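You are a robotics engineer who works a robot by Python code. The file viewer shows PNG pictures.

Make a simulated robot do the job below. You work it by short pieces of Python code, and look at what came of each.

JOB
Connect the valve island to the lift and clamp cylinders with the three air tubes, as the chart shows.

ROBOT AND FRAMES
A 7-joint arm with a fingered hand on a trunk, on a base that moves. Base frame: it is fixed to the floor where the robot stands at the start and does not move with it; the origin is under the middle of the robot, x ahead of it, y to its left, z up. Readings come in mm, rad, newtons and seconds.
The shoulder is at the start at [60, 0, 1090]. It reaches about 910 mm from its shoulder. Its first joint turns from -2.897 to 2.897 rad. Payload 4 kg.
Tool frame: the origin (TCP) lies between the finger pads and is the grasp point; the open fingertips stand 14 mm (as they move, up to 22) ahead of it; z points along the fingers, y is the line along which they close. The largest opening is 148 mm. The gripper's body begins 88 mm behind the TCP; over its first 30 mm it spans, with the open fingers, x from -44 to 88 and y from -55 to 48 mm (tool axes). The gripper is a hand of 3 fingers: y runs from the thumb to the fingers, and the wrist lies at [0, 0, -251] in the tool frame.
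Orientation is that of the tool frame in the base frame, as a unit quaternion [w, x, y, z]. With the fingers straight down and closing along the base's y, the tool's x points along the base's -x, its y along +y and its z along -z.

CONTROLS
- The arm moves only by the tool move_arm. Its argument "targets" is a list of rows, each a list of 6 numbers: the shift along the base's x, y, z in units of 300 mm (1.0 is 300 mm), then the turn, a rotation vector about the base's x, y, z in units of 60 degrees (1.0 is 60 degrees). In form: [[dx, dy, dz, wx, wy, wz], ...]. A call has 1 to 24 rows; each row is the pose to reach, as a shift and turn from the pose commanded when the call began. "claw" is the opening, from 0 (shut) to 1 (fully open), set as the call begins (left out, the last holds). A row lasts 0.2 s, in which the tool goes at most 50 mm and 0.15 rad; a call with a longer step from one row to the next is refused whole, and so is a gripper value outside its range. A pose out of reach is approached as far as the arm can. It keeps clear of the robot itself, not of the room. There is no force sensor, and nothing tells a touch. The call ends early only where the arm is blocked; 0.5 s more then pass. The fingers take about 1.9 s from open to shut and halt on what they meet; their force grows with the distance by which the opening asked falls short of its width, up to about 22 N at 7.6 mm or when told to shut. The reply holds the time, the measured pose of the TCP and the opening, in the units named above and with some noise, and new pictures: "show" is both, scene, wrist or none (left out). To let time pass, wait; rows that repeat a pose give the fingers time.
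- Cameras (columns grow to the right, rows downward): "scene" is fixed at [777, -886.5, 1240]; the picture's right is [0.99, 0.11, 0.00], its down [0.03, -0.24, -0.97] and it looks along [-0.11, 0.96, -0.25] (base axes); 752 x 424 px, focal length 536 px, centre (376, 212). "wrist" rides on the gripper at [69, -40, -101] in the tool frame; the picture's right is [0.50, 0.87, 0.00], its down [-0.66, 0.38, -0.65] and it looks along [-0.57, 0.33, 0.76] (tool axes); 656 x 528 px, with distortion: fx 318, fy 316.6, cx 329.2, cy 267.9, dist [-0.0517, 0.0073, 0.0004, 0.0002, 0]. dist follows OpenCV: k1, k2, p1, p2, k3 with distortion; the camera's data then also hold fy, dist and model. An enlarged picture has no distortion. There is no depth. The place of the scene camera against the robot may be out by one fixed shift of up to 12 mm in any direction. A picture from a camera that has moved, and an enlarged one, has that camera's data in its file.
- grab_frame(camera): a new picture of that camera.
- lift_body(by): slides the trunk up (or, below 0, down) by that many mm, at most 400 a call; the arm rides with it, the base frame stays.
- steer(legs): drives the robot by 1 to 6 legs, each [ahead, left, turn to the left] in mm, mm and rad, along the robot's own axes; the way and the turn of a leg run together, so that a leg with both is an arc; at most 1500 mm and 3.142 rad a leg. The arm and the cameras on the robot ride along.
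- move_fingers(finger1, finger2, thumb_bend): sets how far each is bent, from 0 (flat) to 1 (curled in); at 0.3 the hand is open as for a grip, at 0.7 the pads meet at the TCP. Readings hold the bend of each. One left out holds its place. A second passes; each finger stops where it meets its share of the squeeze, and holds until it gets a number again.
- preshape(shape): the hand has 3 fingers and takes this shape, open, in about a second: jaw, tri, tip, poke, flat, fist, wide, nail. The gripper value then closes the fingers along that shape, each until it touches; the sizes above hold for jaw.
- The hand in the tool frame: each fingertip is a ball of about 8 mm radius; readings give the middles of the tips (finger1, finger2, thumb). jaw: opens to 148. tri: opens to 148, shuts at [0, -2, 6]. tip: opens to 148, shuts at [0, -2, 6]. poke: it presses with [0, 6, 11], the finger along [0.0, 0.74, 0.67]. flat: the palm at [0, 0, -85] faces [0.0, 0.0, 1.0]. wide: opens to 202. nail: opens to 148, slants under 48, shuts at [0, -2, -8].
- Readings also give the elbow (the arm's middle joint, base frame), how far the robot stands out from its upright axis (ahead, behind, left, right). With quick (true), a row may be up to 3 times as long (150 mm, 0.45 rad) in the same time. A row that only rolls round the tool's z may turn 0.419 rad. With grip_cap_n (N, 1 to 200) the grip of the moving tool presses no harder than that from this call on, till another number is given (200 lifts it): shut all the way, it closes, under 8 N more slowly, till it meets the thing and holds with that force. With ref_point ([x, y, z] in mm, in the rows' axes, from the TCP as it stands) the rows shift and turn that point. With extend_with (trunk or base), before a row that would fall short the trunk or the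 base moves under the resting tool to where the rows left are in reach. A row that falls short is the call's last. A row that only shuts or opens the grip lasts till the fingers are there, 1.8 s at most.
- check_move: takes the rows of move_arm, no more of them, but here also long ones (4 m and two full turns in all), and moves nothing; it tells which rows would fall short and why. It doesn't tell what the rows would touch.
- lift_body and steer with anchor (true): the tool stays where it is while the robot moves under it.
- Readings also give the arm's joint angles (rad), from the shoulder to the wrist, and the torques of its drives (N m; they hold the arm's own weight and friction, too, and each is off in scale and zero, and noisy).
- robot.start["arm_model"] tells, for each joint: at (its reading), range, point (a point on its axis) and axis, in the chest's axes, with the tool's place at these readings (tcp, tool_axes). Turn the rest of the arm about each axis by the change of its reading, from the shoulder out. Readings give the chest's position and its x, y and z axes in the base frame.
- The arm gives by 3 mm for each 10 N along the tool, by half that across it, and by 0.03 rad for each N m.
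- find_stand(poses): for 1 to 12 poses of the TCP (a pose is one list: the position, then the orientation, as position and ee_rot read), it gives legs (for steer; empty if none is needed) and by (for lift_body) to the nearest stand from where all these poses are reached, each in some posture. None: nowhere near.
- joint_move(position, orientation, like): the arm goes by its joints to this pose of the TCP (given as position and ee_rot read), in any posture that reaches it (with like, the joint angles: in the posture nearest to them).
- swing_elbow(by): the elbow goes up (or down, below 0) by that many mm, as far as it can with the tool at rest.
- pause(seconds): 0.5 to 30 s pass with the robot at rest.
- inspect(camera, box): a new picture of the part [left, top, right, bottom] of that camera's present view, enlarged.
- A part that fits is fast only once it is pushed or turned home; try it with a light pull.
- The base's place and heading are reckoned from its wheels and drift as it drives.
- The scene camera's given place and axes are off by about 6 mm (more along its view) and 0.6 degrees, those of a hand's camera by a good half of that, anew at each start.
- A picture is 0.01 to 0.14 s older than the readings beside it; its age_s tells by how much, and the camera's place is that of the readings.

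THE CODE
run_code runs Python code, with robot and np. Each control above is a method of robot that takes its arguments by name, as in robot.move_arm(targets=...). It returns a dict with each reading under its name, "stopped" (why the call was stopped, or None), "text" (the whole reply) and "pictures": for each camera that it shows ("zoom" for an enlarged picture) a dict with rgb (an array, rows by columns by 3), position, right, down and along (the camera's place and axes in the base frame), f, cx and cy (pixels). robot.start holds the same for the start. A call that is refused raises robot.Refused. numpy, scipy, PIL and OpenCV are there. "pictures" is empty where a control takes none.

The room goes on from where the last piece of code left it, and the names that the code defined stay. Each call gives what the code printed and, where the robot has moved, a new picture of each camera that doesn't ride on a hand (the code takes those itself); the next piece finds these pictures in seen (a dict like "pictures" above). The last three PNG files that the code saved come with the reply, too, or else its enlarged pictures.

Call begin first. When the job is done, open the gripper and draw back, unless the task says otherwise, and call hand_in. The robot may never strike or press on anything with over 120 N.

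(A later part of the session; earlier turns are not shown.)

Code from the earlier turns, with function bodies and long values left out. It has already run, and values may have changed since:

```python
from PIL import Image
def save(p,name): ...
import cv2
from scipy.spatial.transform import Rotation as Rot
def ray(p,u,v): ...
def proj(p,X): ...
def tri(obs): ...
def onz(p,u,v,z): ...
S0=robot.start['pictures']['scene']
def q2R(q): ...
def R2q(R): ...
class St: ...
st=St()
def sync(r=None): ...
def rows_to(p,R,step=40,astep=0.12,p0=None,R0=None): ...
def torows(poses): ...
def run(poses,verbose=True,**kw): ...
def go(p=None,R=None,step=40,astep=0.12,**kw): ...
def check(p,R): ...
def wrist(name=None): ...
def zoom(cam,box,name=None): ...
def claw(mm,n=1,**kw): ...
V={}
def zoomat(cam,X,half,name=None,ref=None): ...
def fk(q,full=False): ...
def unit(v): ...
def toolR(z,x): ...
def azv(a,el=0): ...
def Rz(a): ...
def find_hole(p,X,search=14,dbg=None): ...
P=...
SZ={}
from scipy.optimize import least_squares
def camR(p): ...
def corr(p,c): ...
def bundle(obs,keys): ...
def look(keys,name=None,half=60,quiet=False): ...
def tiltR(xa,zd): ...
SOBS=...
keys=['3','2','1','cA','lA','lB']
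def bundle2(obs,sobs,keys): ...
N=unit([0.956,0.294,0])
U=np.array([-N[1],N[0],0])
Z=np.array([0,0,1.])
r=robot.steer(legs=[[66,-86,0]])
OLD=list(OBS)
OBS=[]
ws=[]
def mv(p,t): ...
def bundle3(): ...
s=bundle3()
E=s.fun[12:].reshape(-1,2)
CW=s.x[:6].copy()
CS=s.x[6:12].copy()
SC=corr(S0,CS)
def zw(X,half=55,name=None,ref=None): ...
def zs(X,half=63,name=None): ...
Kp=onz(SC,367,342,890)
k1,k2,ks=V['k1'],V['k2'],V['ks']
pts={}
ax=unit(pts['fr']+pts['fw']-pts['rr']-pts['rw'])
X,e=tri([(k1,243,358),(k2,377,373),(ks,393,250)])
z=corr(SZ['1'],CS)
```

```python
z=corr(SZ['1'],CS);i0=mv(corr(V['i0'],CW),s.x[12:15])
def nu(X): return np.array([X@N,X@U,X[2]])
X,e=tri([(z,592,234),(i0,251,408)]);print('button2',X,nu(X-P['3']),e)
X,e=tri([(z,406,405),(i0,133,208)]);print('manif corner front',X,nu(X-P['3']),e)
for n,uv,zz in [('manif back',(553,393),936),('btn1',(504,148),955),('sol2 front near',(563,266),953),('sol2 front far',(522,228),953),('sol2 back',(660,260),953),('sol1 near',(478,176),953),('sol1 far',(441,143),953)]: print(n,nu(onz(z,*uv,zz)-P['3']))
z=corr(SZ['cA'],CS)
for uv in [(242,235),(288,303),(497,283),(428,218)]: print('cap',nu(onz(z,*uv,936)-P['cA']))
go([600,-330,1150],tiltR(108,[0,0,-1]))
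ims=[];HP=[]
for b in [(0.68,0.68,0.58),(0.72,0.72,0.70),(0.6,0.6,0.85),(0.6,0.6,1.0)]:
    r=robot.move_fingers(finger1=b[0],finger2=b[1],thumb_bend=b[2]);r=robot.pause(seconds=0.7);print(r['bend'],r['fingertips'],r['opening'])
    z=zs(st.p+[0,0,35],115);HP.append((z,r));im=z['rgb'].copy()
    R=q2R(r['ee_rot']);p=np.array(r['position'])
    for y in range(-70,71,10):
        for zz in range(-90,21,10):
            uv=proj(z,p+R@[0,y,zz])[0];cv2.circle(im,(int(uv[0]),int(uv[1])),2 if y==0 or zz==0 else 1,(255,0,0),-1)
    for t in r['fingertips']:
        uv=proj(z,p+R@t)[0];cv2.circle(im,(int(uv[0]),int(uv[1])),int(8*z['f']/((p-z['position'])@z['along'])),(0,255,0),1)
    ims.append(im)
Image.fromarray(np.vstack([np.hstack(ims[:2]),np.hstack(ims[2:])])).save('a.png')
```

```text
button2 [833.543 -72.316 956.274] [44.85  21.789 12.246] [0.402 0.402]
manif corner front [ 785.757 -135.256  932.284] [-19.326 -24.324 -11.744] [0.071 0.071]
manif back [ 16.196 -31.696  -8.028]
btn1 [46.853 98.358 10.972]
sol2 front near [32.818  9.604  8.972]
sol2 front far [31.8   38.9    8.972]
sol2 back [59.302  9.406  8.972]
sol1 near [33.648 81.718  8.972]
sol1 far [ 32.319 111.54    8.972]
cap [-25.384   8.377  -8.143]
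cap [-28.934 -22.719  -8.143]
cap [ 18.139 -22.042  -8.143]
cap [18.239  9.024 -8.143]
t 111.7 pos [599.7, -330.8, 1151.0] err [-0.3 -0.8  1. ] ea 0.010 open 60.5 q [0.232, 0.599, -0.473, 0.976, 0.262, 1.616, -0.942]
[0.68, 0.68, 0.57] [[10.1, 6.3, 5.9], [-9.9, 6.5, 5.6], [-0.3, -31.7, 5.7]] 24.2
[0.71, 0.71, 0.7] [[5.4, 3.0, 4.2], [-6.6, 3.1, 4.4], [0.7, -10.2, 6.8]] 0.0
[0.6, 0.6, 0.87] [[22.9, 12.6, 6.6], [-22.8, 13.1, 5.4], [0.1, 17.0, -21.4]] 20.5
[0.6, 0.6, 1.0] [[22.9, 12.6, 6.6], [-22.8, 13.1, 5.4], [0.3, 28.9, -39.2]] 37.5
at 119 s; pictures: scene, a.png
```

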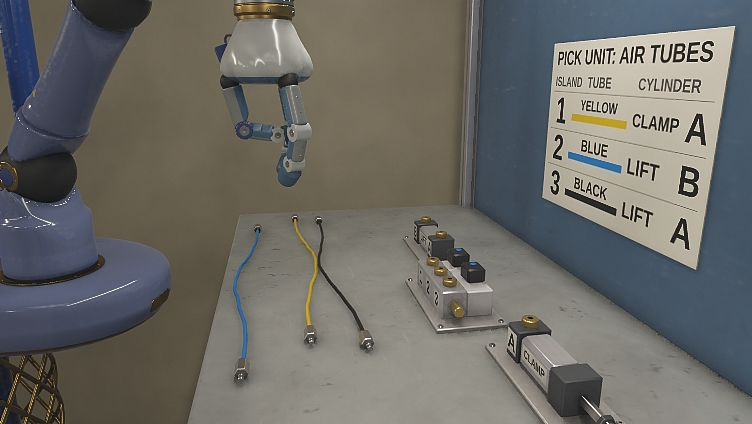

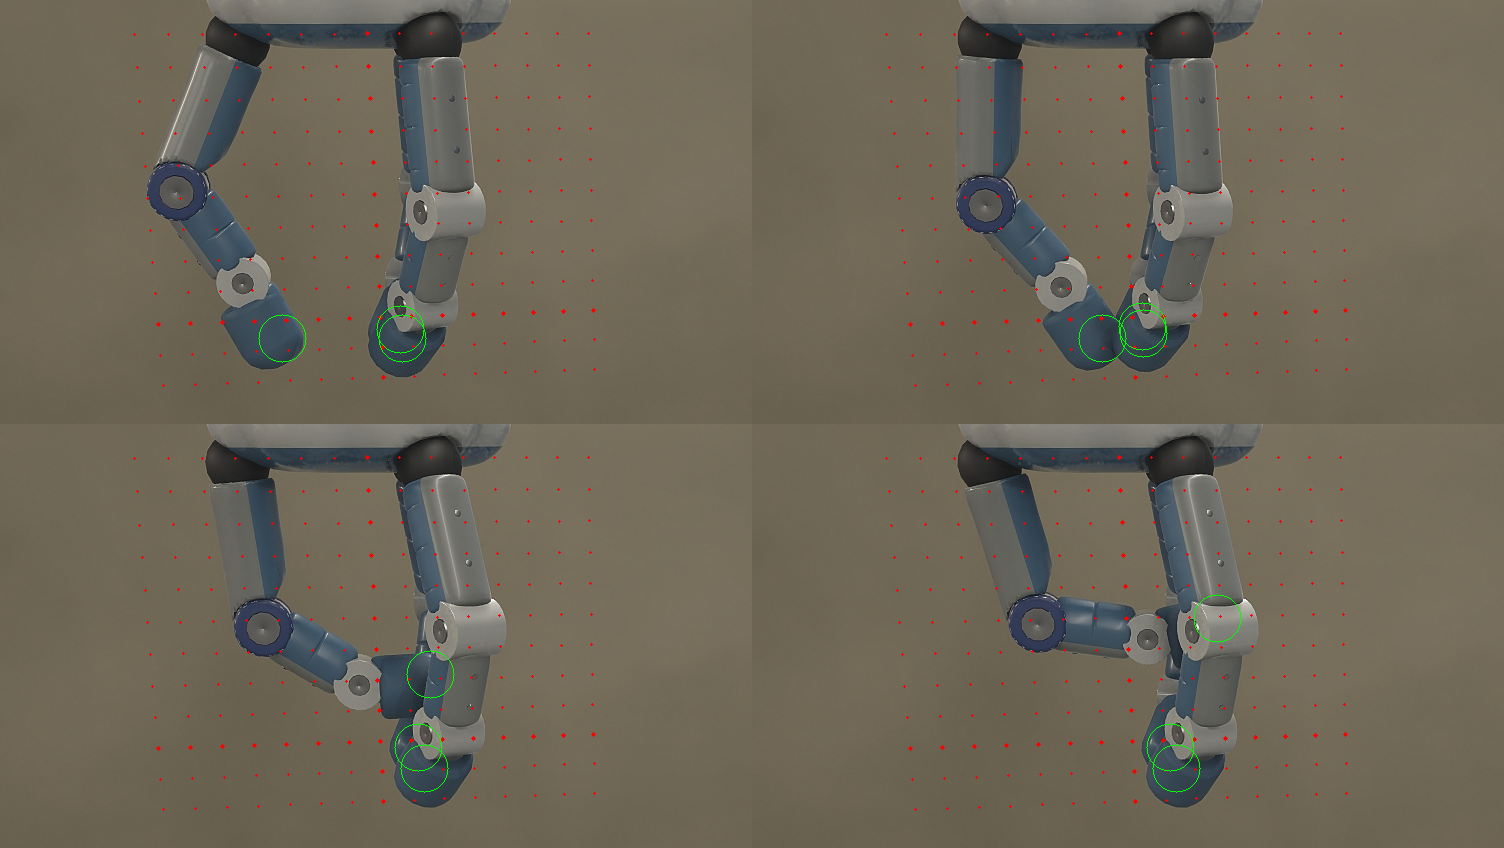

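```python
TZ=880.0
FAZ={'finger1':30,'finger2':150,'thumb_bend':270}
OPT={'T':dict(a=180,s=90,single='thumb_bend',up='finger1',low='finger2'),'F':dict(a=120,s=210,single='finger1',up='thumb_bend',low='finger2')}
def gframe(opt,th,roll=0):
    o=OPT[opt];a0=azv(o['a']);s_=azv(o['s']);t=np.radians(th)
    a=np.cos(t)*a0+np.sin(t)*Z; d=-np.sin(t)*a0+np.cos(t)*Z
    ro=np.radians(roll); d2=np.cos(ro)*d-np.sin(ro)*s_; s2=np.cos(ro)*s_+np.sin(ro)*d
    return a,s2,d2     # stem dir, toward pair, down-at-pick (tool frame)
def Rfrom(a_t,d_t,a_w,d_w):
    def fr(a,d): a=unit(a);d=unit(d-a*(a@d));return np.stack([a,d,np.cross(a,d)],1)
    return fr(np.array(a_w,float),np.array(d_w,float))@fr(np.array(a_t,float),np.array(d_t,float)).T
def fingers(opt,pair,single,wait=0.6):
    o=OPT[opt];r=robot.move_fingers(**{o['single']:single,o['up']:pair,o['low']:pair})
    if wait: r=robot.pause(seconds=wait)
    st.r=r;print('bend',r['bend'],'tips',r['fingertips']);return r
fingers('F',0.685,0.50)
Yp=onz(SC,310,335,890);print(Yp)
a_t,s_t,d_t=gframe('F',13,2)
R=Rfrom(a_t,d_t,azv(-82),-Z)
go(Yp+[0,0,130],R);go(Yp+R@s_t*12+[0,0,55],R);robot.pause(seconds=0.5)
w=corr(wrist('a.png'),CW)
V['y1']=zw(Yp,55,'b.png',w);V['ys']=zs(Yp,63,'c.png')
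```

```text
bend [0.5, 0.68, 0.68] tips [[38.6, 21.8, 6.0], [-10.2, 6.1, 6.4], [0.0, -11.4, 6.5]]
[ 602.293 -208.806  890.   ]
t 123.2 pos [601.7, -207.9, 1020.6] err [-0.593  0.906  0.6  ] ea 0.002 open 36.5 q [-0.428, 0.559, -0.798, 1.602, 0.194, 1.073, 0.539]
t 124.7 pos [589.6, -210.5, 944.7] err [-0.809 -0.024 -0.3  ] ea 0.004 open 36.6 q [-0.4, 0.63, -0.74, 1.742, 0.244, 0.869, 0.518]
at 125 s; pictures: scene, a.png, b.png, c.png
```

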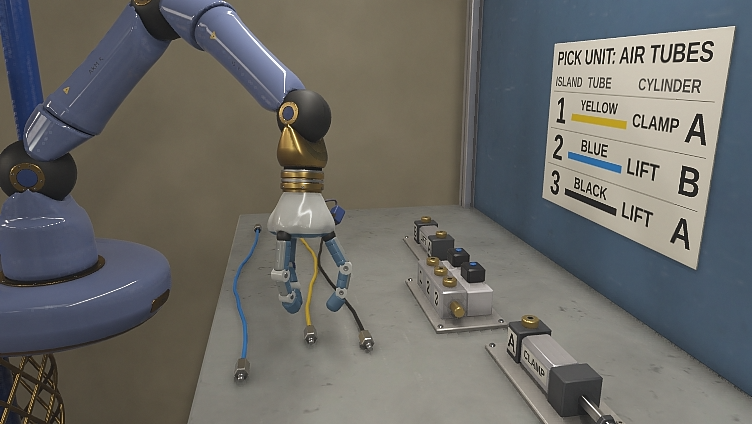

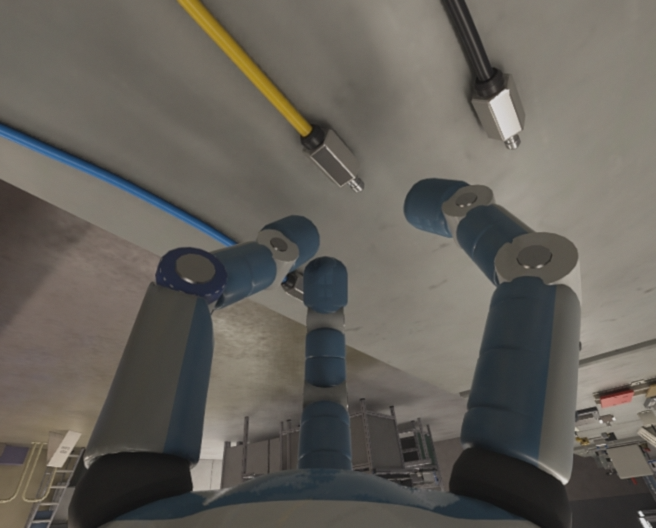

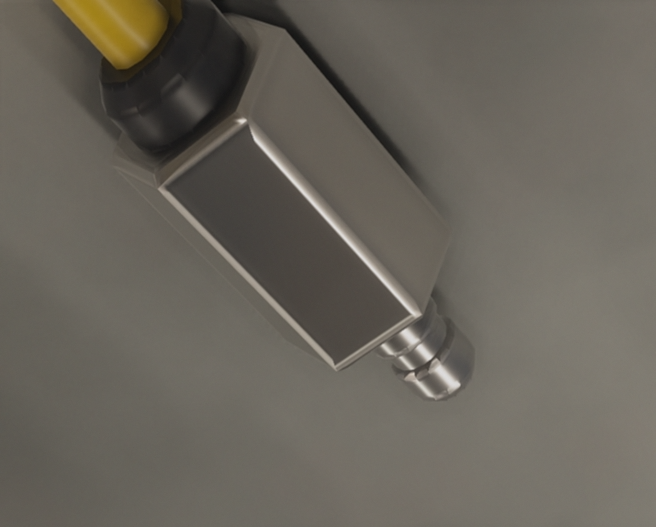

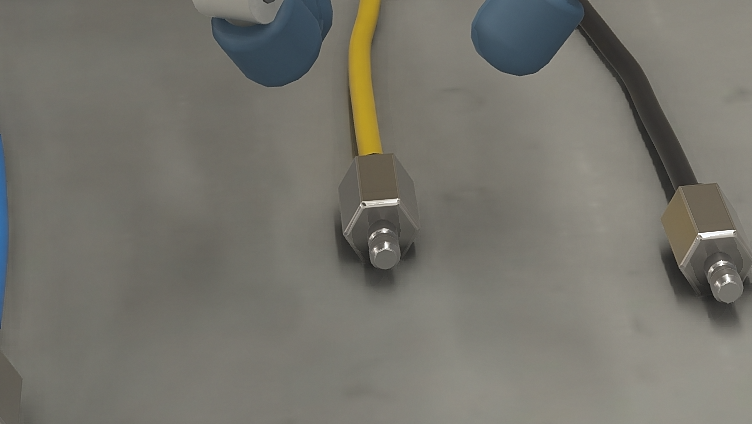

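```python
def plug_from_top(p,rear,front):
    Rr=[onz(p,*uv,TZ+16.1) for uv in rear];Fr=[onz(p,*uv,TZ+16.1) for uv in front]
    r_=np.mean(Rr,0);f_=np.mean(Fr,0);c=(r_+f_)/2;c[2]=TZ+8;a=unit(f_-r_)
    print('plug c',c,'az %.1f len %.1f w %.1f %.1f'%(np.degrees(np.arctan2(a[1],a[0])),np.linalg.norm(f_-r_),np.linalg.norm(Rr[0]-Rr[1]),np.linalg.norm(Fr[0]-Fr[1])))
    return c,a
c,a=plug_from_top(V['y1'],[(158,188),(247,118)],[(336,371),(421,317)])
plug_from_top(V['ys'],[(356,155),(394,154)],[(361,204),(400,203)])
print(tri([(V['y1'],336,371),(V['ys'],361,204)]),tri([(V['y1'],421,317),(V['ys'],400,203)]))
def tips_t(r): return {k:np.array(t) for k,t in zip(['finger1','finger2','thumb_bend'],r['fingertips'])}
def tip_nom(name,r_): return azv(FAZ[name])*r_+[0,0,6]
def pick_pose(opt,c,a,th=13,roll=2,rp=10.0,back=2.5,gap=1.5,h=8.6):
    o=OPT[opt];a_t,s_t,d_t=gframe(opt,th,roll);R=Rfrom(a_t,d_t,a,-Z)
    up=R@tip_nom(o['up'],rp);lo=R@tip_nom(o['low'],rp);mid=(up+lo)/2;sw=R@s_t
    tgt=c-a*back+sw*(9.2+8+gap)
    p=tgt-mid;p[2]=TZ+h-up[2]
    print('tip heights',[round(float((p+R@t)[2]-TZ),1) for t in (tip_nom(o['up'],rp),tip_nom(o['low'],rp),tip_nom(o['single'],29),tip_nom(o['single'],44))])
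    return p,R
def meas(n=3):
    ps=[];qs=[];ts=[];tq=[]
    for i in range(n):
        r=robot.pause(seconds=0.5);ps.append(r['position']);qs.append(q2R(r['ee_rot']));ts.append(r['fingertips']);tq.append(r['joint torques'])
    st.r=r;st.tips=np.mean(ts,0);st.tq=np.mean(tq,0)
    return np.mean(ps,0),Rot.from_matrix(qs).mean().as_matrix()
def fine(p,R,it=2,tol=0.35,**kw):
    go(p,R,verbose=False,**kw)
    for i in range(it):
        pm,Rm=meas(2);e=p-pm
        if np.linalg.norm(e)<tol: break
        go(st.p+np.clip(e,-3,3)*0.8,st.R,verbose=False)
    pm,Rm=meas(2);print('fine',pm,'err',pm-p,'rot err',np.degrees(Rot.from_matrix(Rm@R.T).as_rotvec()),'q',st.r['joint angles']);return pm,Rm
pp,Rp=pick_pose('F',c,a)
fine(pp+[0,0,6],Rp,step=15)
w=corr(wrist(),CW);zw(c,100,'a.png',w);zs(c,63,'b.png');print(st.tq,st.tips)
```

```text
plug c [ 600.995 -202.097  888.   ] az -73.4 len 24.8 w 9.3 9.1
plug c [ 601.624 -203.621  888.   ] az -73.5 len 25.8 w 9.2 9.2
(array([ 600.239, -215.583,  895.504]), array([0.211, 0.211])) (array([ 609.093, -213.394,  895.199]), array([0.269, 0.269]))
tip heights [8.6, 12.5, 9.4, 8.8]
fine [ 587.1 -203.1  902.8] err [ 0.142 -0.847  0.585] rot err [0.029 0.362 0.273] q [-0.368, 0.658, -0.658, 1.826, 0.253, 0.714, 0.393]
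[  0.03  -13.665  -3.455  -4.84   -0.19   -0.17    0.035] [[ 39.6  22.8   5.8]
 [-10.2   6.1   6.4]
 [  0.  -11.4   6.5]]
at 130 s; pictures: scene, a.png, b.png
```

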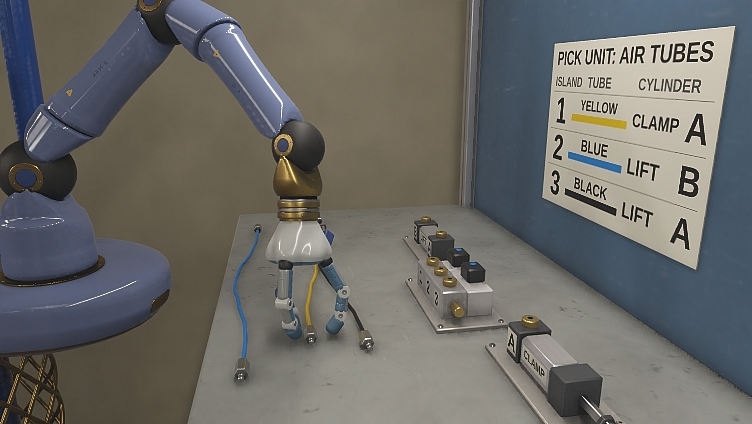

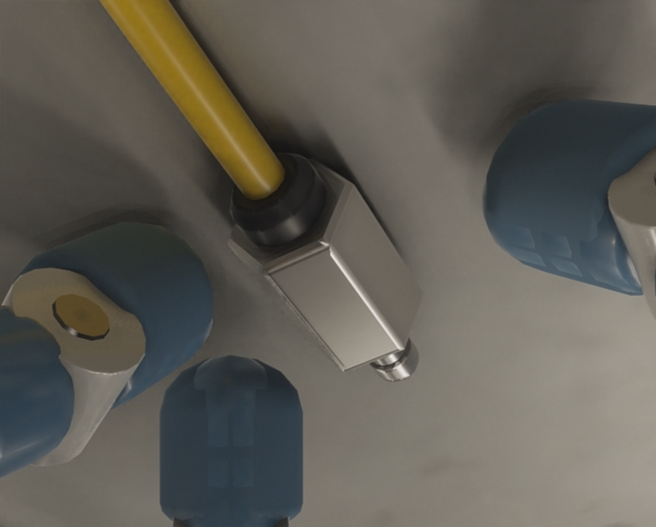

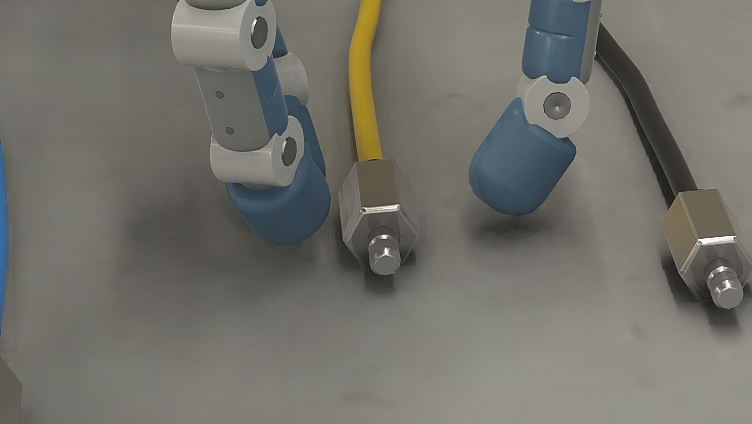

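```python
def Jac(q):
    p,R,pts,axs=fk(q,True);return np.vstack([np.cross(axs,p-pts).T,axs.T])
def force(dtq,q):
    J=Jac(np.array(q))[:3];return np.linalg.lstsq(J.T,-dtq,rcond=None)[0]
go(st.p-[0,0,2],verbose=False);pm,Rm=meas(3);t0=st.tq.copy();print(st.p,pm,t0)
for i in range(6):
    go(st.p-[0,0,1],verbose=False);pm,Rm=meas(3)
    F=force(st.tq-t0,st.r['joint angles'])
    print(st.p[2],pm,st.tq-t0,F,[round(float((pm+Rm@t)[2]-TZ),1) for t in st.tips])
    if F[2]>3: break
w=corr(wrist(),CW);zw(c,100,'a.png',w);zs(c,63,'b.png');print(st.tq,st.tips)
```

```text
[ 586.412 -202.057  898.639] [ 585.6 -202.5  900.2] [  0.1   -13.877  -3.52   -4.75   -0.19   -0.163   0.017]
897.639280987827 [ 585.833 -203.5    898.9  ] [-0.08  -0.017 -0.013  0.     0.003  0.013 -0.003] [ 0. -0. -0.] [11.4, 15.2, 10.6]
896.639280987827 [ 585.  -201.8  897.7] [-0.14   0.18   0.05   0.067  0.027  0.013 -0.007] [-0. -0.  0.] [10.2, 14.0, 9.7]
895.639280987827 [ 585.    -201.8    897.667] [-0.113  0.143  0.03   0.113  0.02   0.01  -0.007] [ 0. -0.  0.] [10.2, 14.0, 9.8]
894.639280987827 [ 584.833 -201.733  897.667] [ 0.203  1.457  0.293  0.643  0.007 -0.047 -0.017] [-0.001  0.001  0.004] [9.9, 13.9, 10.2]
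893.639280987827 [ 586.167 -201.367  897.133] [-0.067  2.7    0.67   1.207  0.063 -0.027 -0.013] [-0.001  0.001  0.007] [10.1, 13.4, 9.8]
892.639280987827 [ 585.233 -202.533  896.2  ] [-0.053  2.63   1.133  1.517  0.19  -0.1   -0.057] [-0.001  0.     0.007] [9.4, 12.5, 9.3]
[  0.047 -11.247  -2.387  -3.233   0.     -0.263  -0.04 ] [[ 38.133  22.8     5.733]
 [-10.2     6.1     6.4  ]
 [  0.433  -7.533   5.633]]
at 144 s; pictures: scene, a.png, b.png
```

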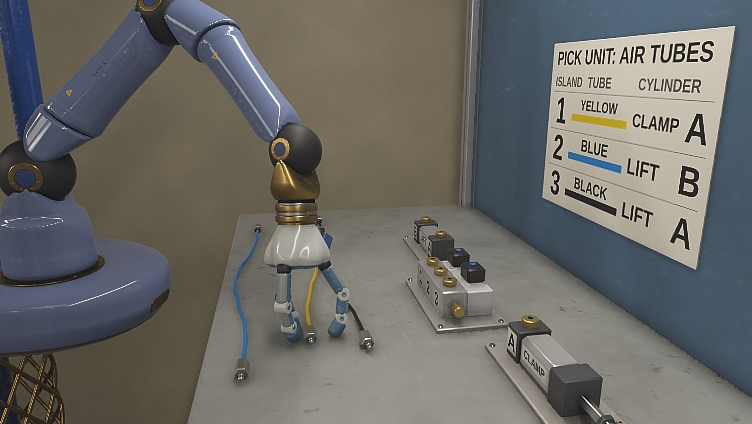

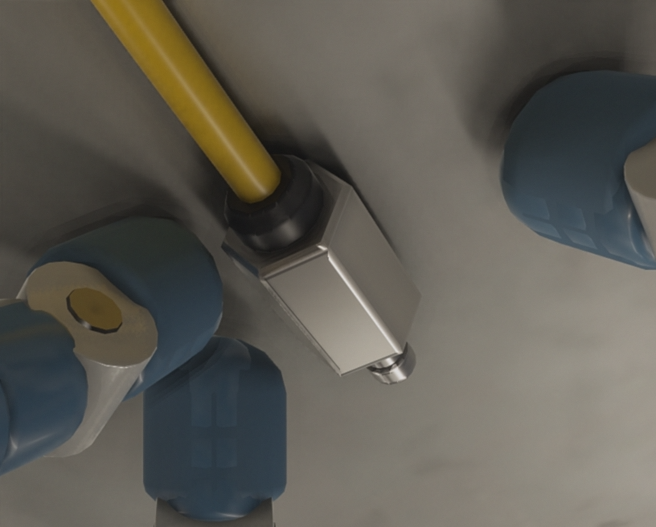

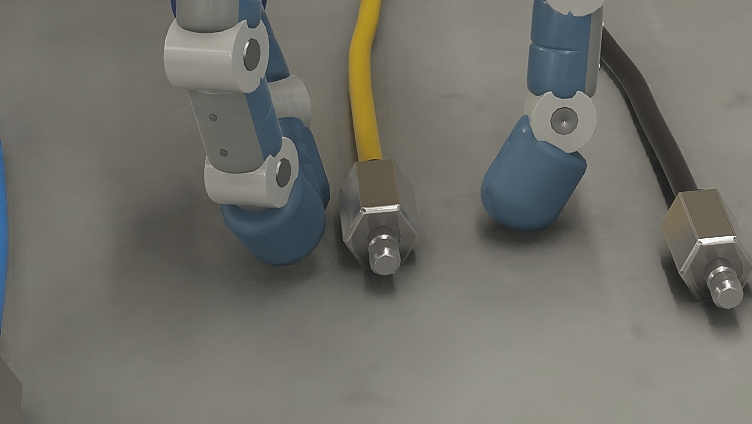

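```python
def force(dtq,q):
    J=Jac(np.array(q))[:3]/1000;return np.linalg.lstsq(J.T,-dtq,rcond=None)[0]
go(st.p+[0,0,3.5]+Rp@gframe('F',13,2)[1]*-1.0,verbose=False);pm,Rm=meas(2);print(pm,force(st.tq-t0,st.r['joint angles']),st.tips)
r=robot.move_fingers(finger1=0.58);print(r['bend'],r['fingertips'])
r=robot.move_fingers(finger1=0.70);print(r['bend'],r['fingertips']);print(r['text'])
pm,Rm=meas(2);print(pm,force(st.tq-t0,st.r['joint angles']),st.tips)
w=corr(wrist(),CW);zw(c,100,'a.png',w);zs(c,63,'b.png')
```

```text
[ 587.2 -202.4  897.4] [-0.071  0.003  0.229] [[ 39.2  22.3   6.2]
 [-10.2   6.1   6.4]
 [  0.4  -7.9   5.7]]
[0.57, 0.68, 0.7] [[27.9, 15.9, 6.1], [-10.2, 6.1, 6.4], [0.4, -7.9, 5.7]]
[0.6, 0.68, 0.7] [[19.8, 11.8, 10.4], [-10.2, 6.1, 6.4], [-0.8, -9.1, 5.6]]
time_s: 148.2
position: [587.1, -201.2, 902.4]
ee_rot: [0.111, 0.911, 0.397, -0.027]
opening: 14.5
shape: fingers
bend: [0.6, 0.68, 0.7]
fingertips: [[19.8, 11.8, 10.4], [-10.2, 6.1, 6.4], [-0.8, -9.1, 5.6]]
joint angles: [-0.365, 0.658, -0.653, 1.827, 0.257, 0.702, 0.391]
joint torques: [1.19, -9.84, -2.89, -1.06, -0.38, 0.65, -0.06]
elbow: [349.8, -23.8, 1342.0]
trunk travel left (down, up): [-525.0, 65.0]
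robot x, y, heading: [64.5, -85.0, -0.0]
stands out: [580.0, 342.0, 329.0, 319.0]
chest position: [65.3, -84.5, 1090.0]
chest axes: [[1.0, -0.0008, 0.0002], [0.0008, 1.0, -0.0003], [-0.0002, 0.0003, 1.0]]
[ 587.05 -201.4   902.5 ] [2.538 1.635 9.431] [[ 19.8  11.8  10.4]
 [-10.2   6.1   6.4]
 [ -0.8  -9.1   5.6]]
at 149 s; pictures: scene, a.png, b.png
```

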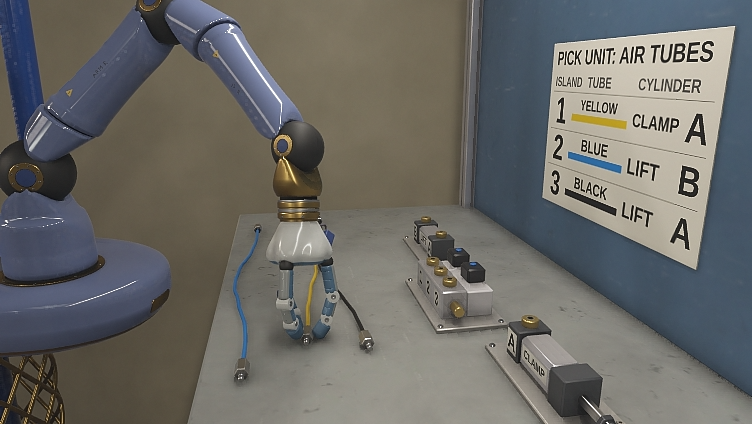

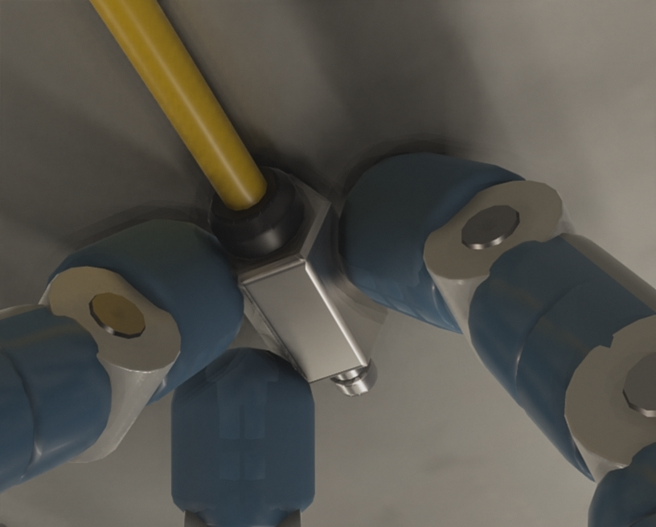

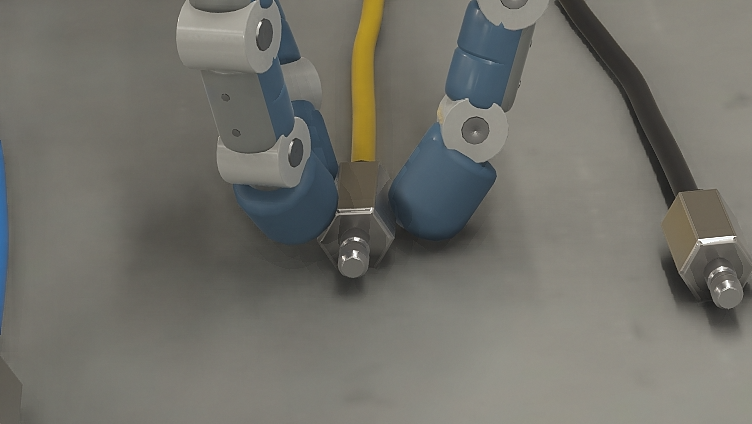

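```python
go(st.p+[0,0,12],step=2,verbose=False);pm,Rm=meas(3);print(pm,force(st.tq-t0,st.r['joint angles']),st.tips,st.r['bend'])
w=corr(wrist(),CW);zw(c+[0,0,6],100,'a.png',w);zs(c,63,'b.png')
```

```text
[ 586.6   -201.467  909.033] [-0.506 -0.002  0.33 ] [[17.2  8.7 10.7]
 [-9.9  4.7  5.9]
 [ 0.8 -9.2  6.9]] [0.62, 0.68, 0.7]
at 152 s; pictures: scene, a.png, b.png
```

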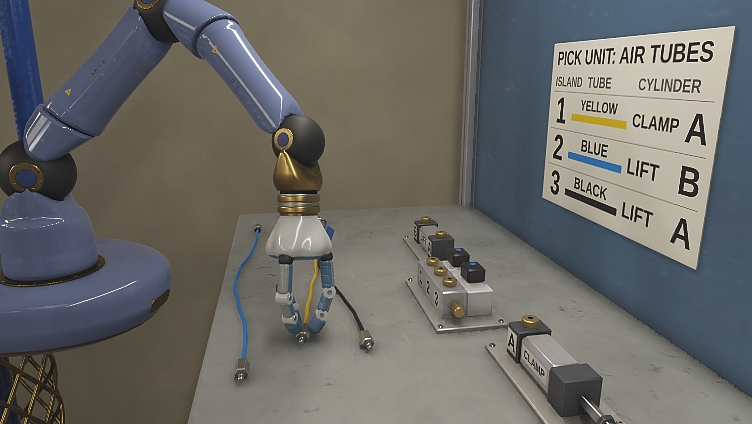

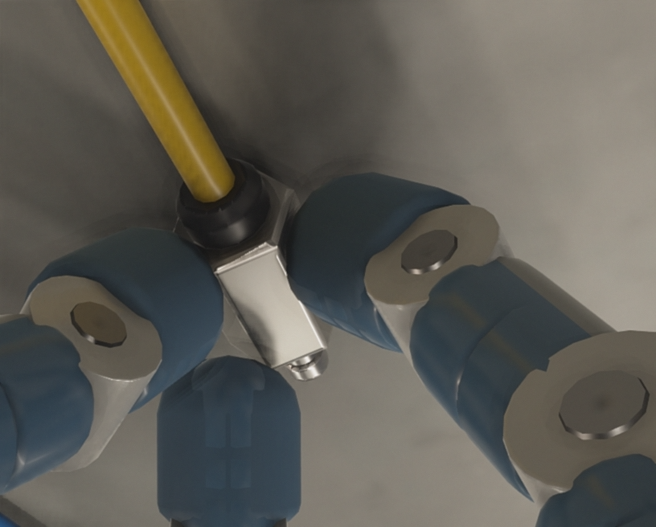

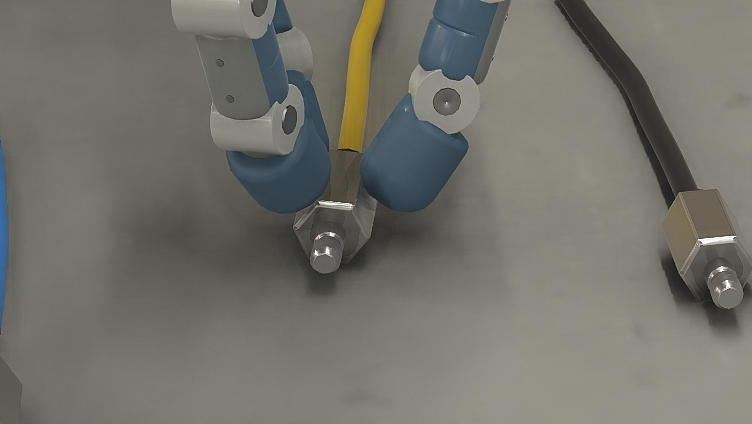

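```python
go(st.p-[0,0,4],step=2,verbose=False)
r=robot.move_fingers(finger1=0.50);print(r['bend'],r['fingertips'])
go(st.p+Rp@gframe('F',13,2)[1]*3+[0,0,5],step=4,verbose=False)
go(st.p+[0,0,30],step=15,verbose=False);fingers('F',0.69,0.50)
w=corr(wrist(),CW);V['y1']=zw(c,60,'a.png',w);V['ys']=zs(c,63,'b.png')
```

```text
[0.51, 0.68, 0.7] [[36.9, 21.2, 7.2], [-9.8, 5.9, 6.1], [-0.1, -8.5, 5.4]]
bend [0.5, 0.69, 0.69] tips [[38.5, 22.6, 5.9], [-8.8, 5.0, 5.9], [-0.5, -9.8, 6.1]]
at 157 s; pictures: scene, a.png, b.png
```

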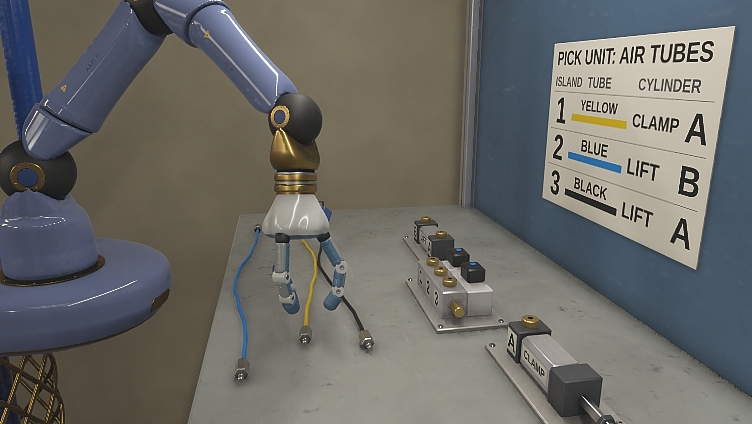

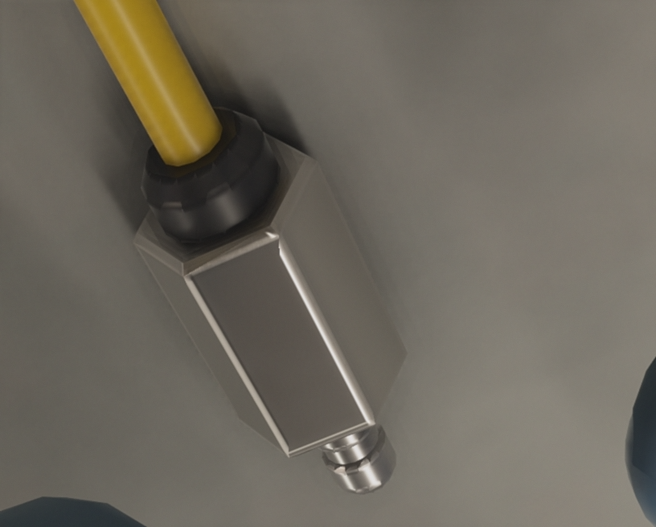

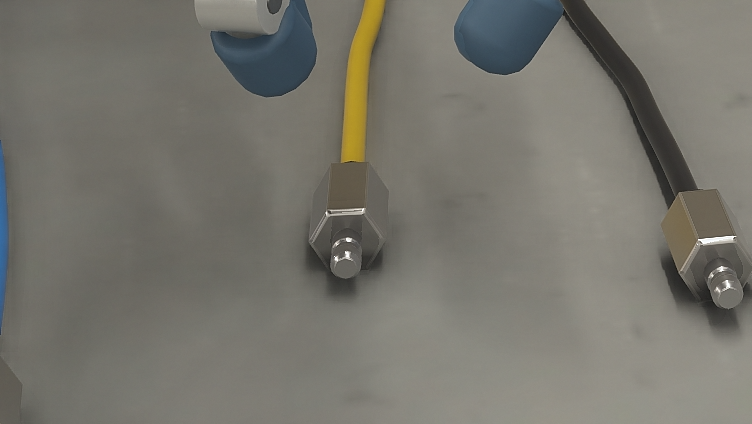

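```python
c,a=plug_from_top(V['y1'],[(185,275),(278,230)],[(288,458),(376,424)])
plug_from_top(V['ys'],[(331,164),(369,163)],[(327,211),(366,210)])
def touch_down(p,R,above=4,step=1.0,thr=1.5,maxn=9):
    fine(p+[0,0,above],R,step=15,it=1)
    go(st.p-[0,0,step],verbose=False);pm,Rm=meas(2);t0=st.tq.copy()
    for i in range(maxn):
        go(st.p-[0,0,step],verbose=False);pm,Rm=meas(2)
        F=force(st.tq-t0,st.r['joint angles'])
        if F[2]>thr: break
    print('touch',pm,pm-p,F,[round(float((pm+Rm@t)[2]-TZ),1) for t in st.tips]);return t0
TH,RO=8,-7
pp,Rp=pick_pose('F',c,a,th=TH,roll=RO,rp=10,back=2.0,gap=1.5,h=10)
go(pp+[0,0,25],Rp,verbose=False)
t0=touch_down(pp,Rp)
w=corr(wrist(),CW);A1=zw(c,100,None,w);B1=zs(c,63)
r=robot.move_fingers(finger1=0.57);print(r['bend'],r['fingertips'])
r=robot.move_fingers(finger1=0.605);print(r['bend'],r['fingertips'])
pm,Rm=meas(2);print(pm,force(st.tq-t0,st.r['joint angles']),st.tips,[round(float((pm+Rm@t)[2]-TZ),1) for t in st.tips])
w=corr(wrist(),CW);A2=zw(c,100,None,w);B2=zs(c,63)
def sheet(rows,name='a.png'):
    rr=[]
    for row in rows:
        ims=[x['rgb'] if isinstance(x,dict) else x for x in row];h=max(i.shape[0] for i in ims)
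        rr.append(np.hstack([np.pad(i,((0,h-i.shape[0]),(0,0),(0,0))) for i in ims]))
    W=max(r.shape[1] for r in rr)
    Image.fromarray(np.vstack([np.pad(r,((0,0),(0,W-r.shape[1]),(0,0))) for r in rr]).astype(np.uint8)).save(name)
sheet([[A1,B1],[A2,B2]])
```

```text
plug c [ 595.451 -204.313  888.   ] az -78.3 len 24.8 w 9.2 9.4
plug c [ 594.871 -205.566  888.   ] az -77.9 len 24.4 w 9.2 9.2
tip heights [10.0, 12.4, 15.3, 17.2]
fine [ 580.45 -204.9   902.6 ] err [-0.265 -0.436  0.897] rot err [-0.295 -0.089  0.216] q [-0.271, 0.564, -0.6, 1.948, 0.426, 0.578, 0.278]
touch [ 579.95 -204.15  896.2 ] [-0.765  0.314 -1.503] [0.094 0.034 1.757] [15.9, 11.0, 8.4]
[0.56, 0.69, 0.7] [[29.6, 16.3, 5.6], [-8.8, 5.0, 5.9], [0.3, -9.2, 6.8]]
[0.59, 0.68, 0.7] [[23.3, 13.7, 5.7], [-9.2, 6.4, 5.6], [0.6, -5.6, 6.2]]
[ 581.2  -203.7   897.45] [0.083 0.016 0.771] [[ 23.35  13.1    6.7 ]
 [ -8.5    4.85   5.7 ]
 [  0.   -12.35   5.45]] [14.1, 12.5, 9.8]
at 174 s; pictures: scene, a.png
```

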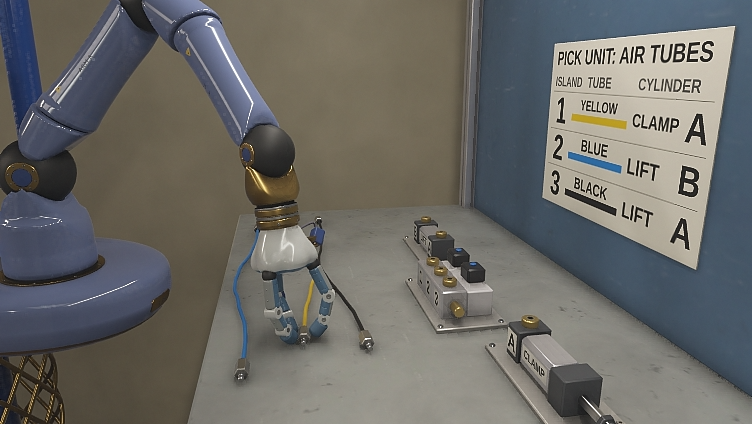

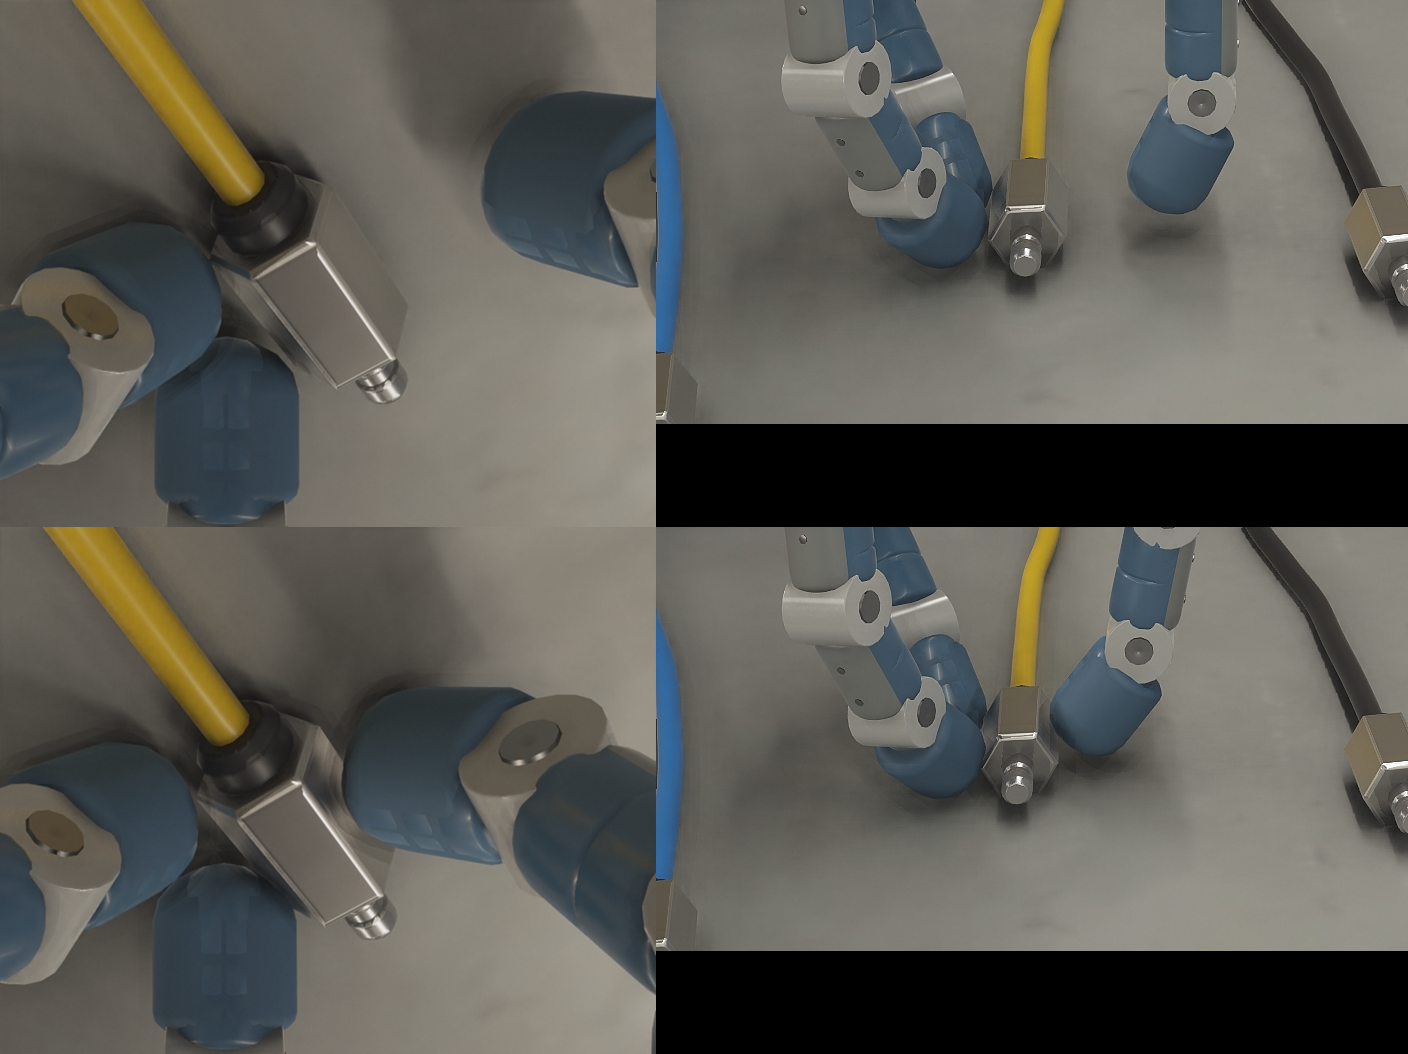

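```python
def state():
    pm,Rm=meas(2);print(pm,'F',force(st.tq-t0,st.r['joint angles']),st.r['bend'],st.tips.round(1).tolist(),[round(float((pm+Rm@t)[2]-TZ),1) for t in st.tips]);return pm,Rm
def both(X,hw=100,hs=63):
    w=corr(wrist(),CW);return [zw(X,hw,None,w),zs(X,hs)]
r=robot.move_fingers(finger1=0.625);state();L1=both(c)
go(st.p+[0,0,7],step=2,verbose=False);state();L2=both(c+[0,0,5])
sheet([L1,L2])
```

```text
[ 580.65 -203.05  897.35] F [-0.413  0.562  3.543] [0.61, 0.69, 0.69] [[21.0, 12.1, 7.4], [-8.8, 4.4, 6.3], [0.6, -8.5, 5.6]] [13.0, 11.7, 10.3]
[ 579.9 -203.7  902.8] F [-0.312  0.029  0.534] [0.62, 0.69, 0.69] [[19.3, 11.1, 6.0], [-8.7, 4.5, 5.7], [0.5, -11.0, 5.9]] [19.6, 17.8, 15.0]
at 179 s; pictures: scene, a.png
```

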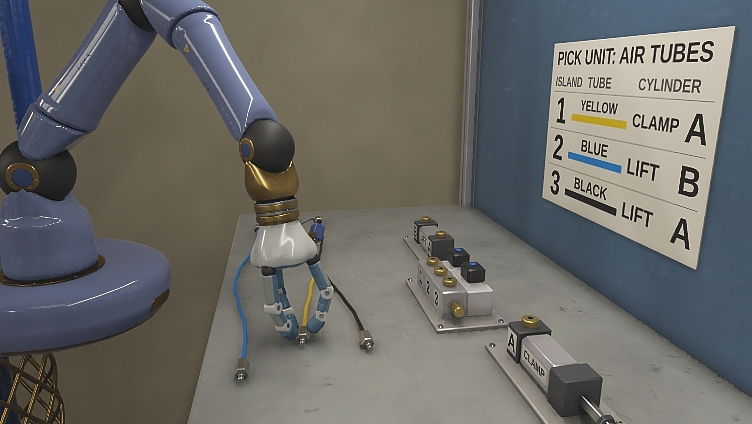

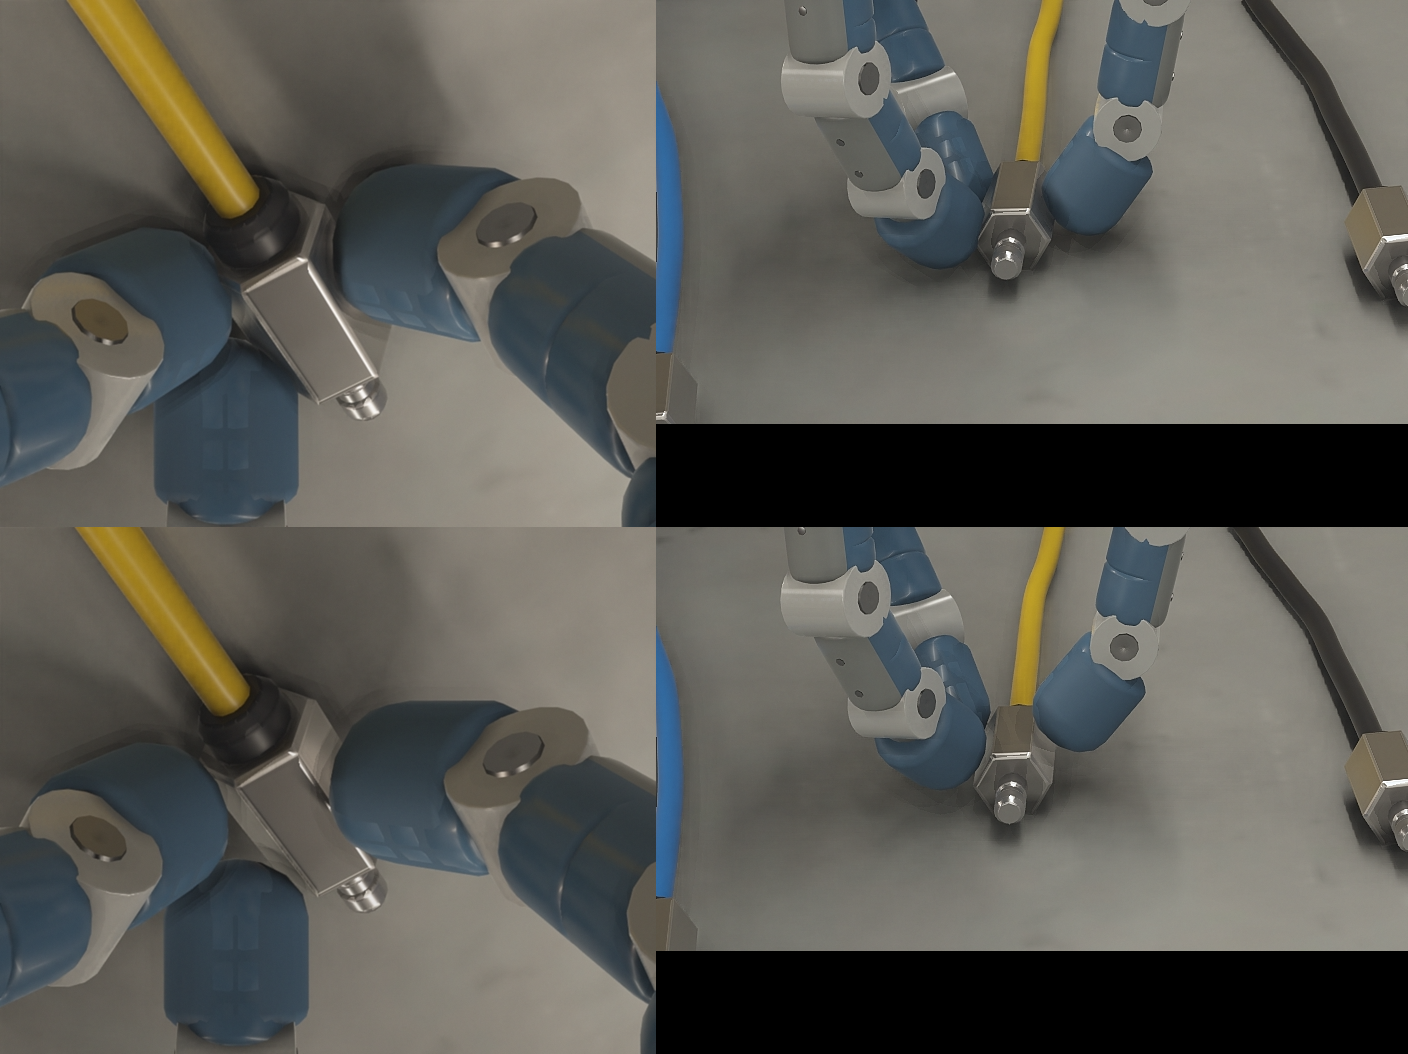

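```python
r=robot.move_fingers(finger1=0.54)
sw=Rp@gframe('F',TH,RO)[1];sw[2]=0
go(st.p+sw*2,verbose=False)
go(st.p+[0,0,-8],step=2,verbose=False);state()
r=robot.move_fingers(finger1=0.60);state()
r=robot.move_fingers(finger1=0.72);state();L1=both(c)
sheet([L1])
```

```text
[ 578.6  -205.7   896.35] F [-0.775 -0.44   5.457] [0.54, 0.69, 0.69] [[31.9, 19.2, 5.8], [-8.7, 4.5, 5.7], [0.4, -9.0, 6.0]] [15.3, 11.3, 8.8]
[ 579.5 -205.6  896.3] F [ 0.027 -0.721  4.619] [0.6, 0.69, 0.68] [[23.6, 12.5, 5.6], [-8.7, 4.5, 5.7], [-0.4, -9.6, 5.2]] [13.9, 11.3, 9.3]
[ 579.8  -205.65  896.8 ] F [1.642 0.673 7.353] [0.6, 0.7, 0.69] [[21.2, 11.9, 11.5], [-8.6, 4.4, 5.5], [0.4, -10.2, 6.0]] [8.5, 11.9, 9.1]
at 187 s; pictures: scene, a.png
```

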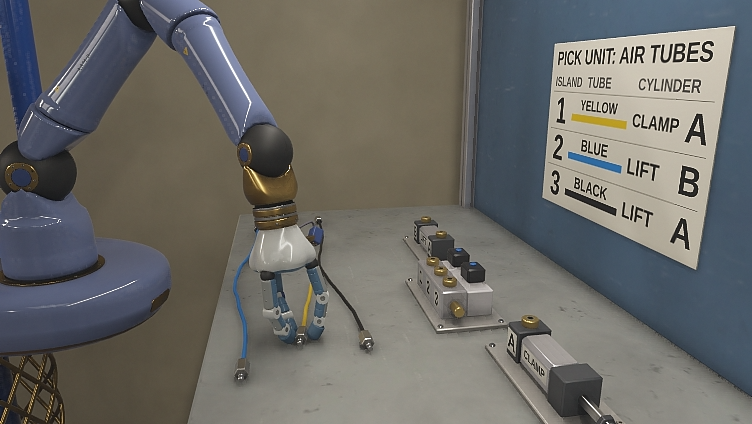

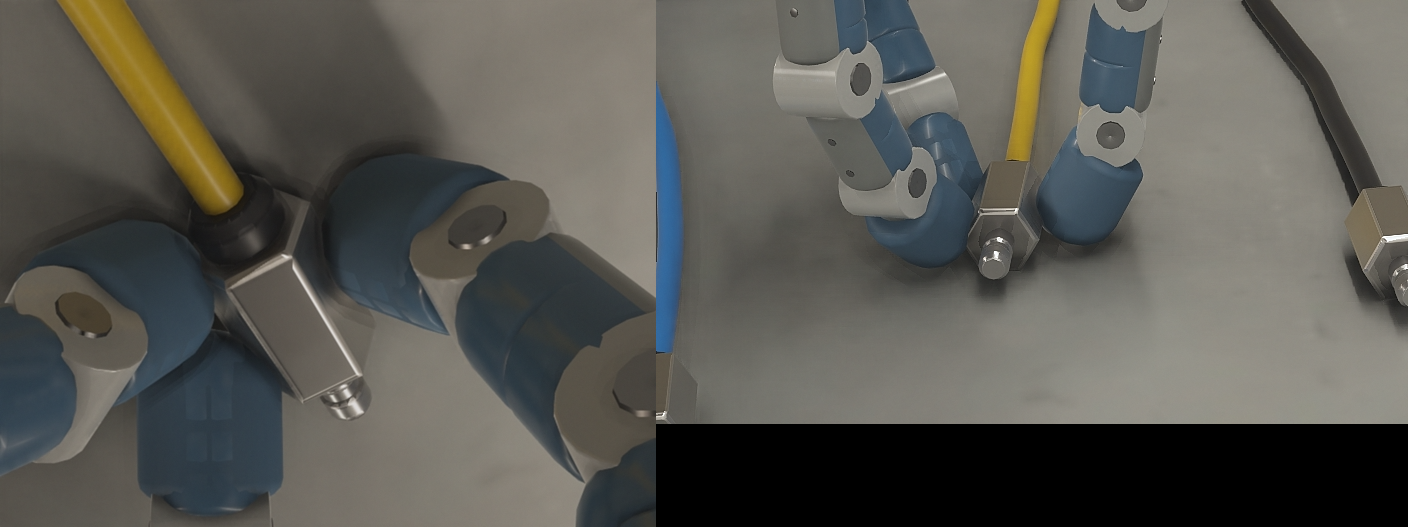

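```python
go(st.p+[0,0,13],step=3,verbose=False);state();L2=both(c+[0,0,8])
robot.pause(seconds=3);state();L3=both(c+[0,0,8])
sheet([L2,L3])
```

```text
[ 579.3  -204.5   908.65] F [-0.502  0.232  0.85 ] [0.62, 0.66, 0.69] [[16.8, 8.1, 11.0], [-10.1, 9.3, 8.2], [0.8, -9.9, 6.5]] [19.9, 21.9, 20.5]
[ 579.3 -204.5  908.6] F [-0.351  0.109  0.372] [0.62, 0.66, 0.69] [[16.8, 8.1, 11.0], [-10.1, 9.3, 8.2], [0.8, -9.9, 6.5]] [19.8, 21.8, 20.5]
at 193 s; pictures: scene, a.png
```

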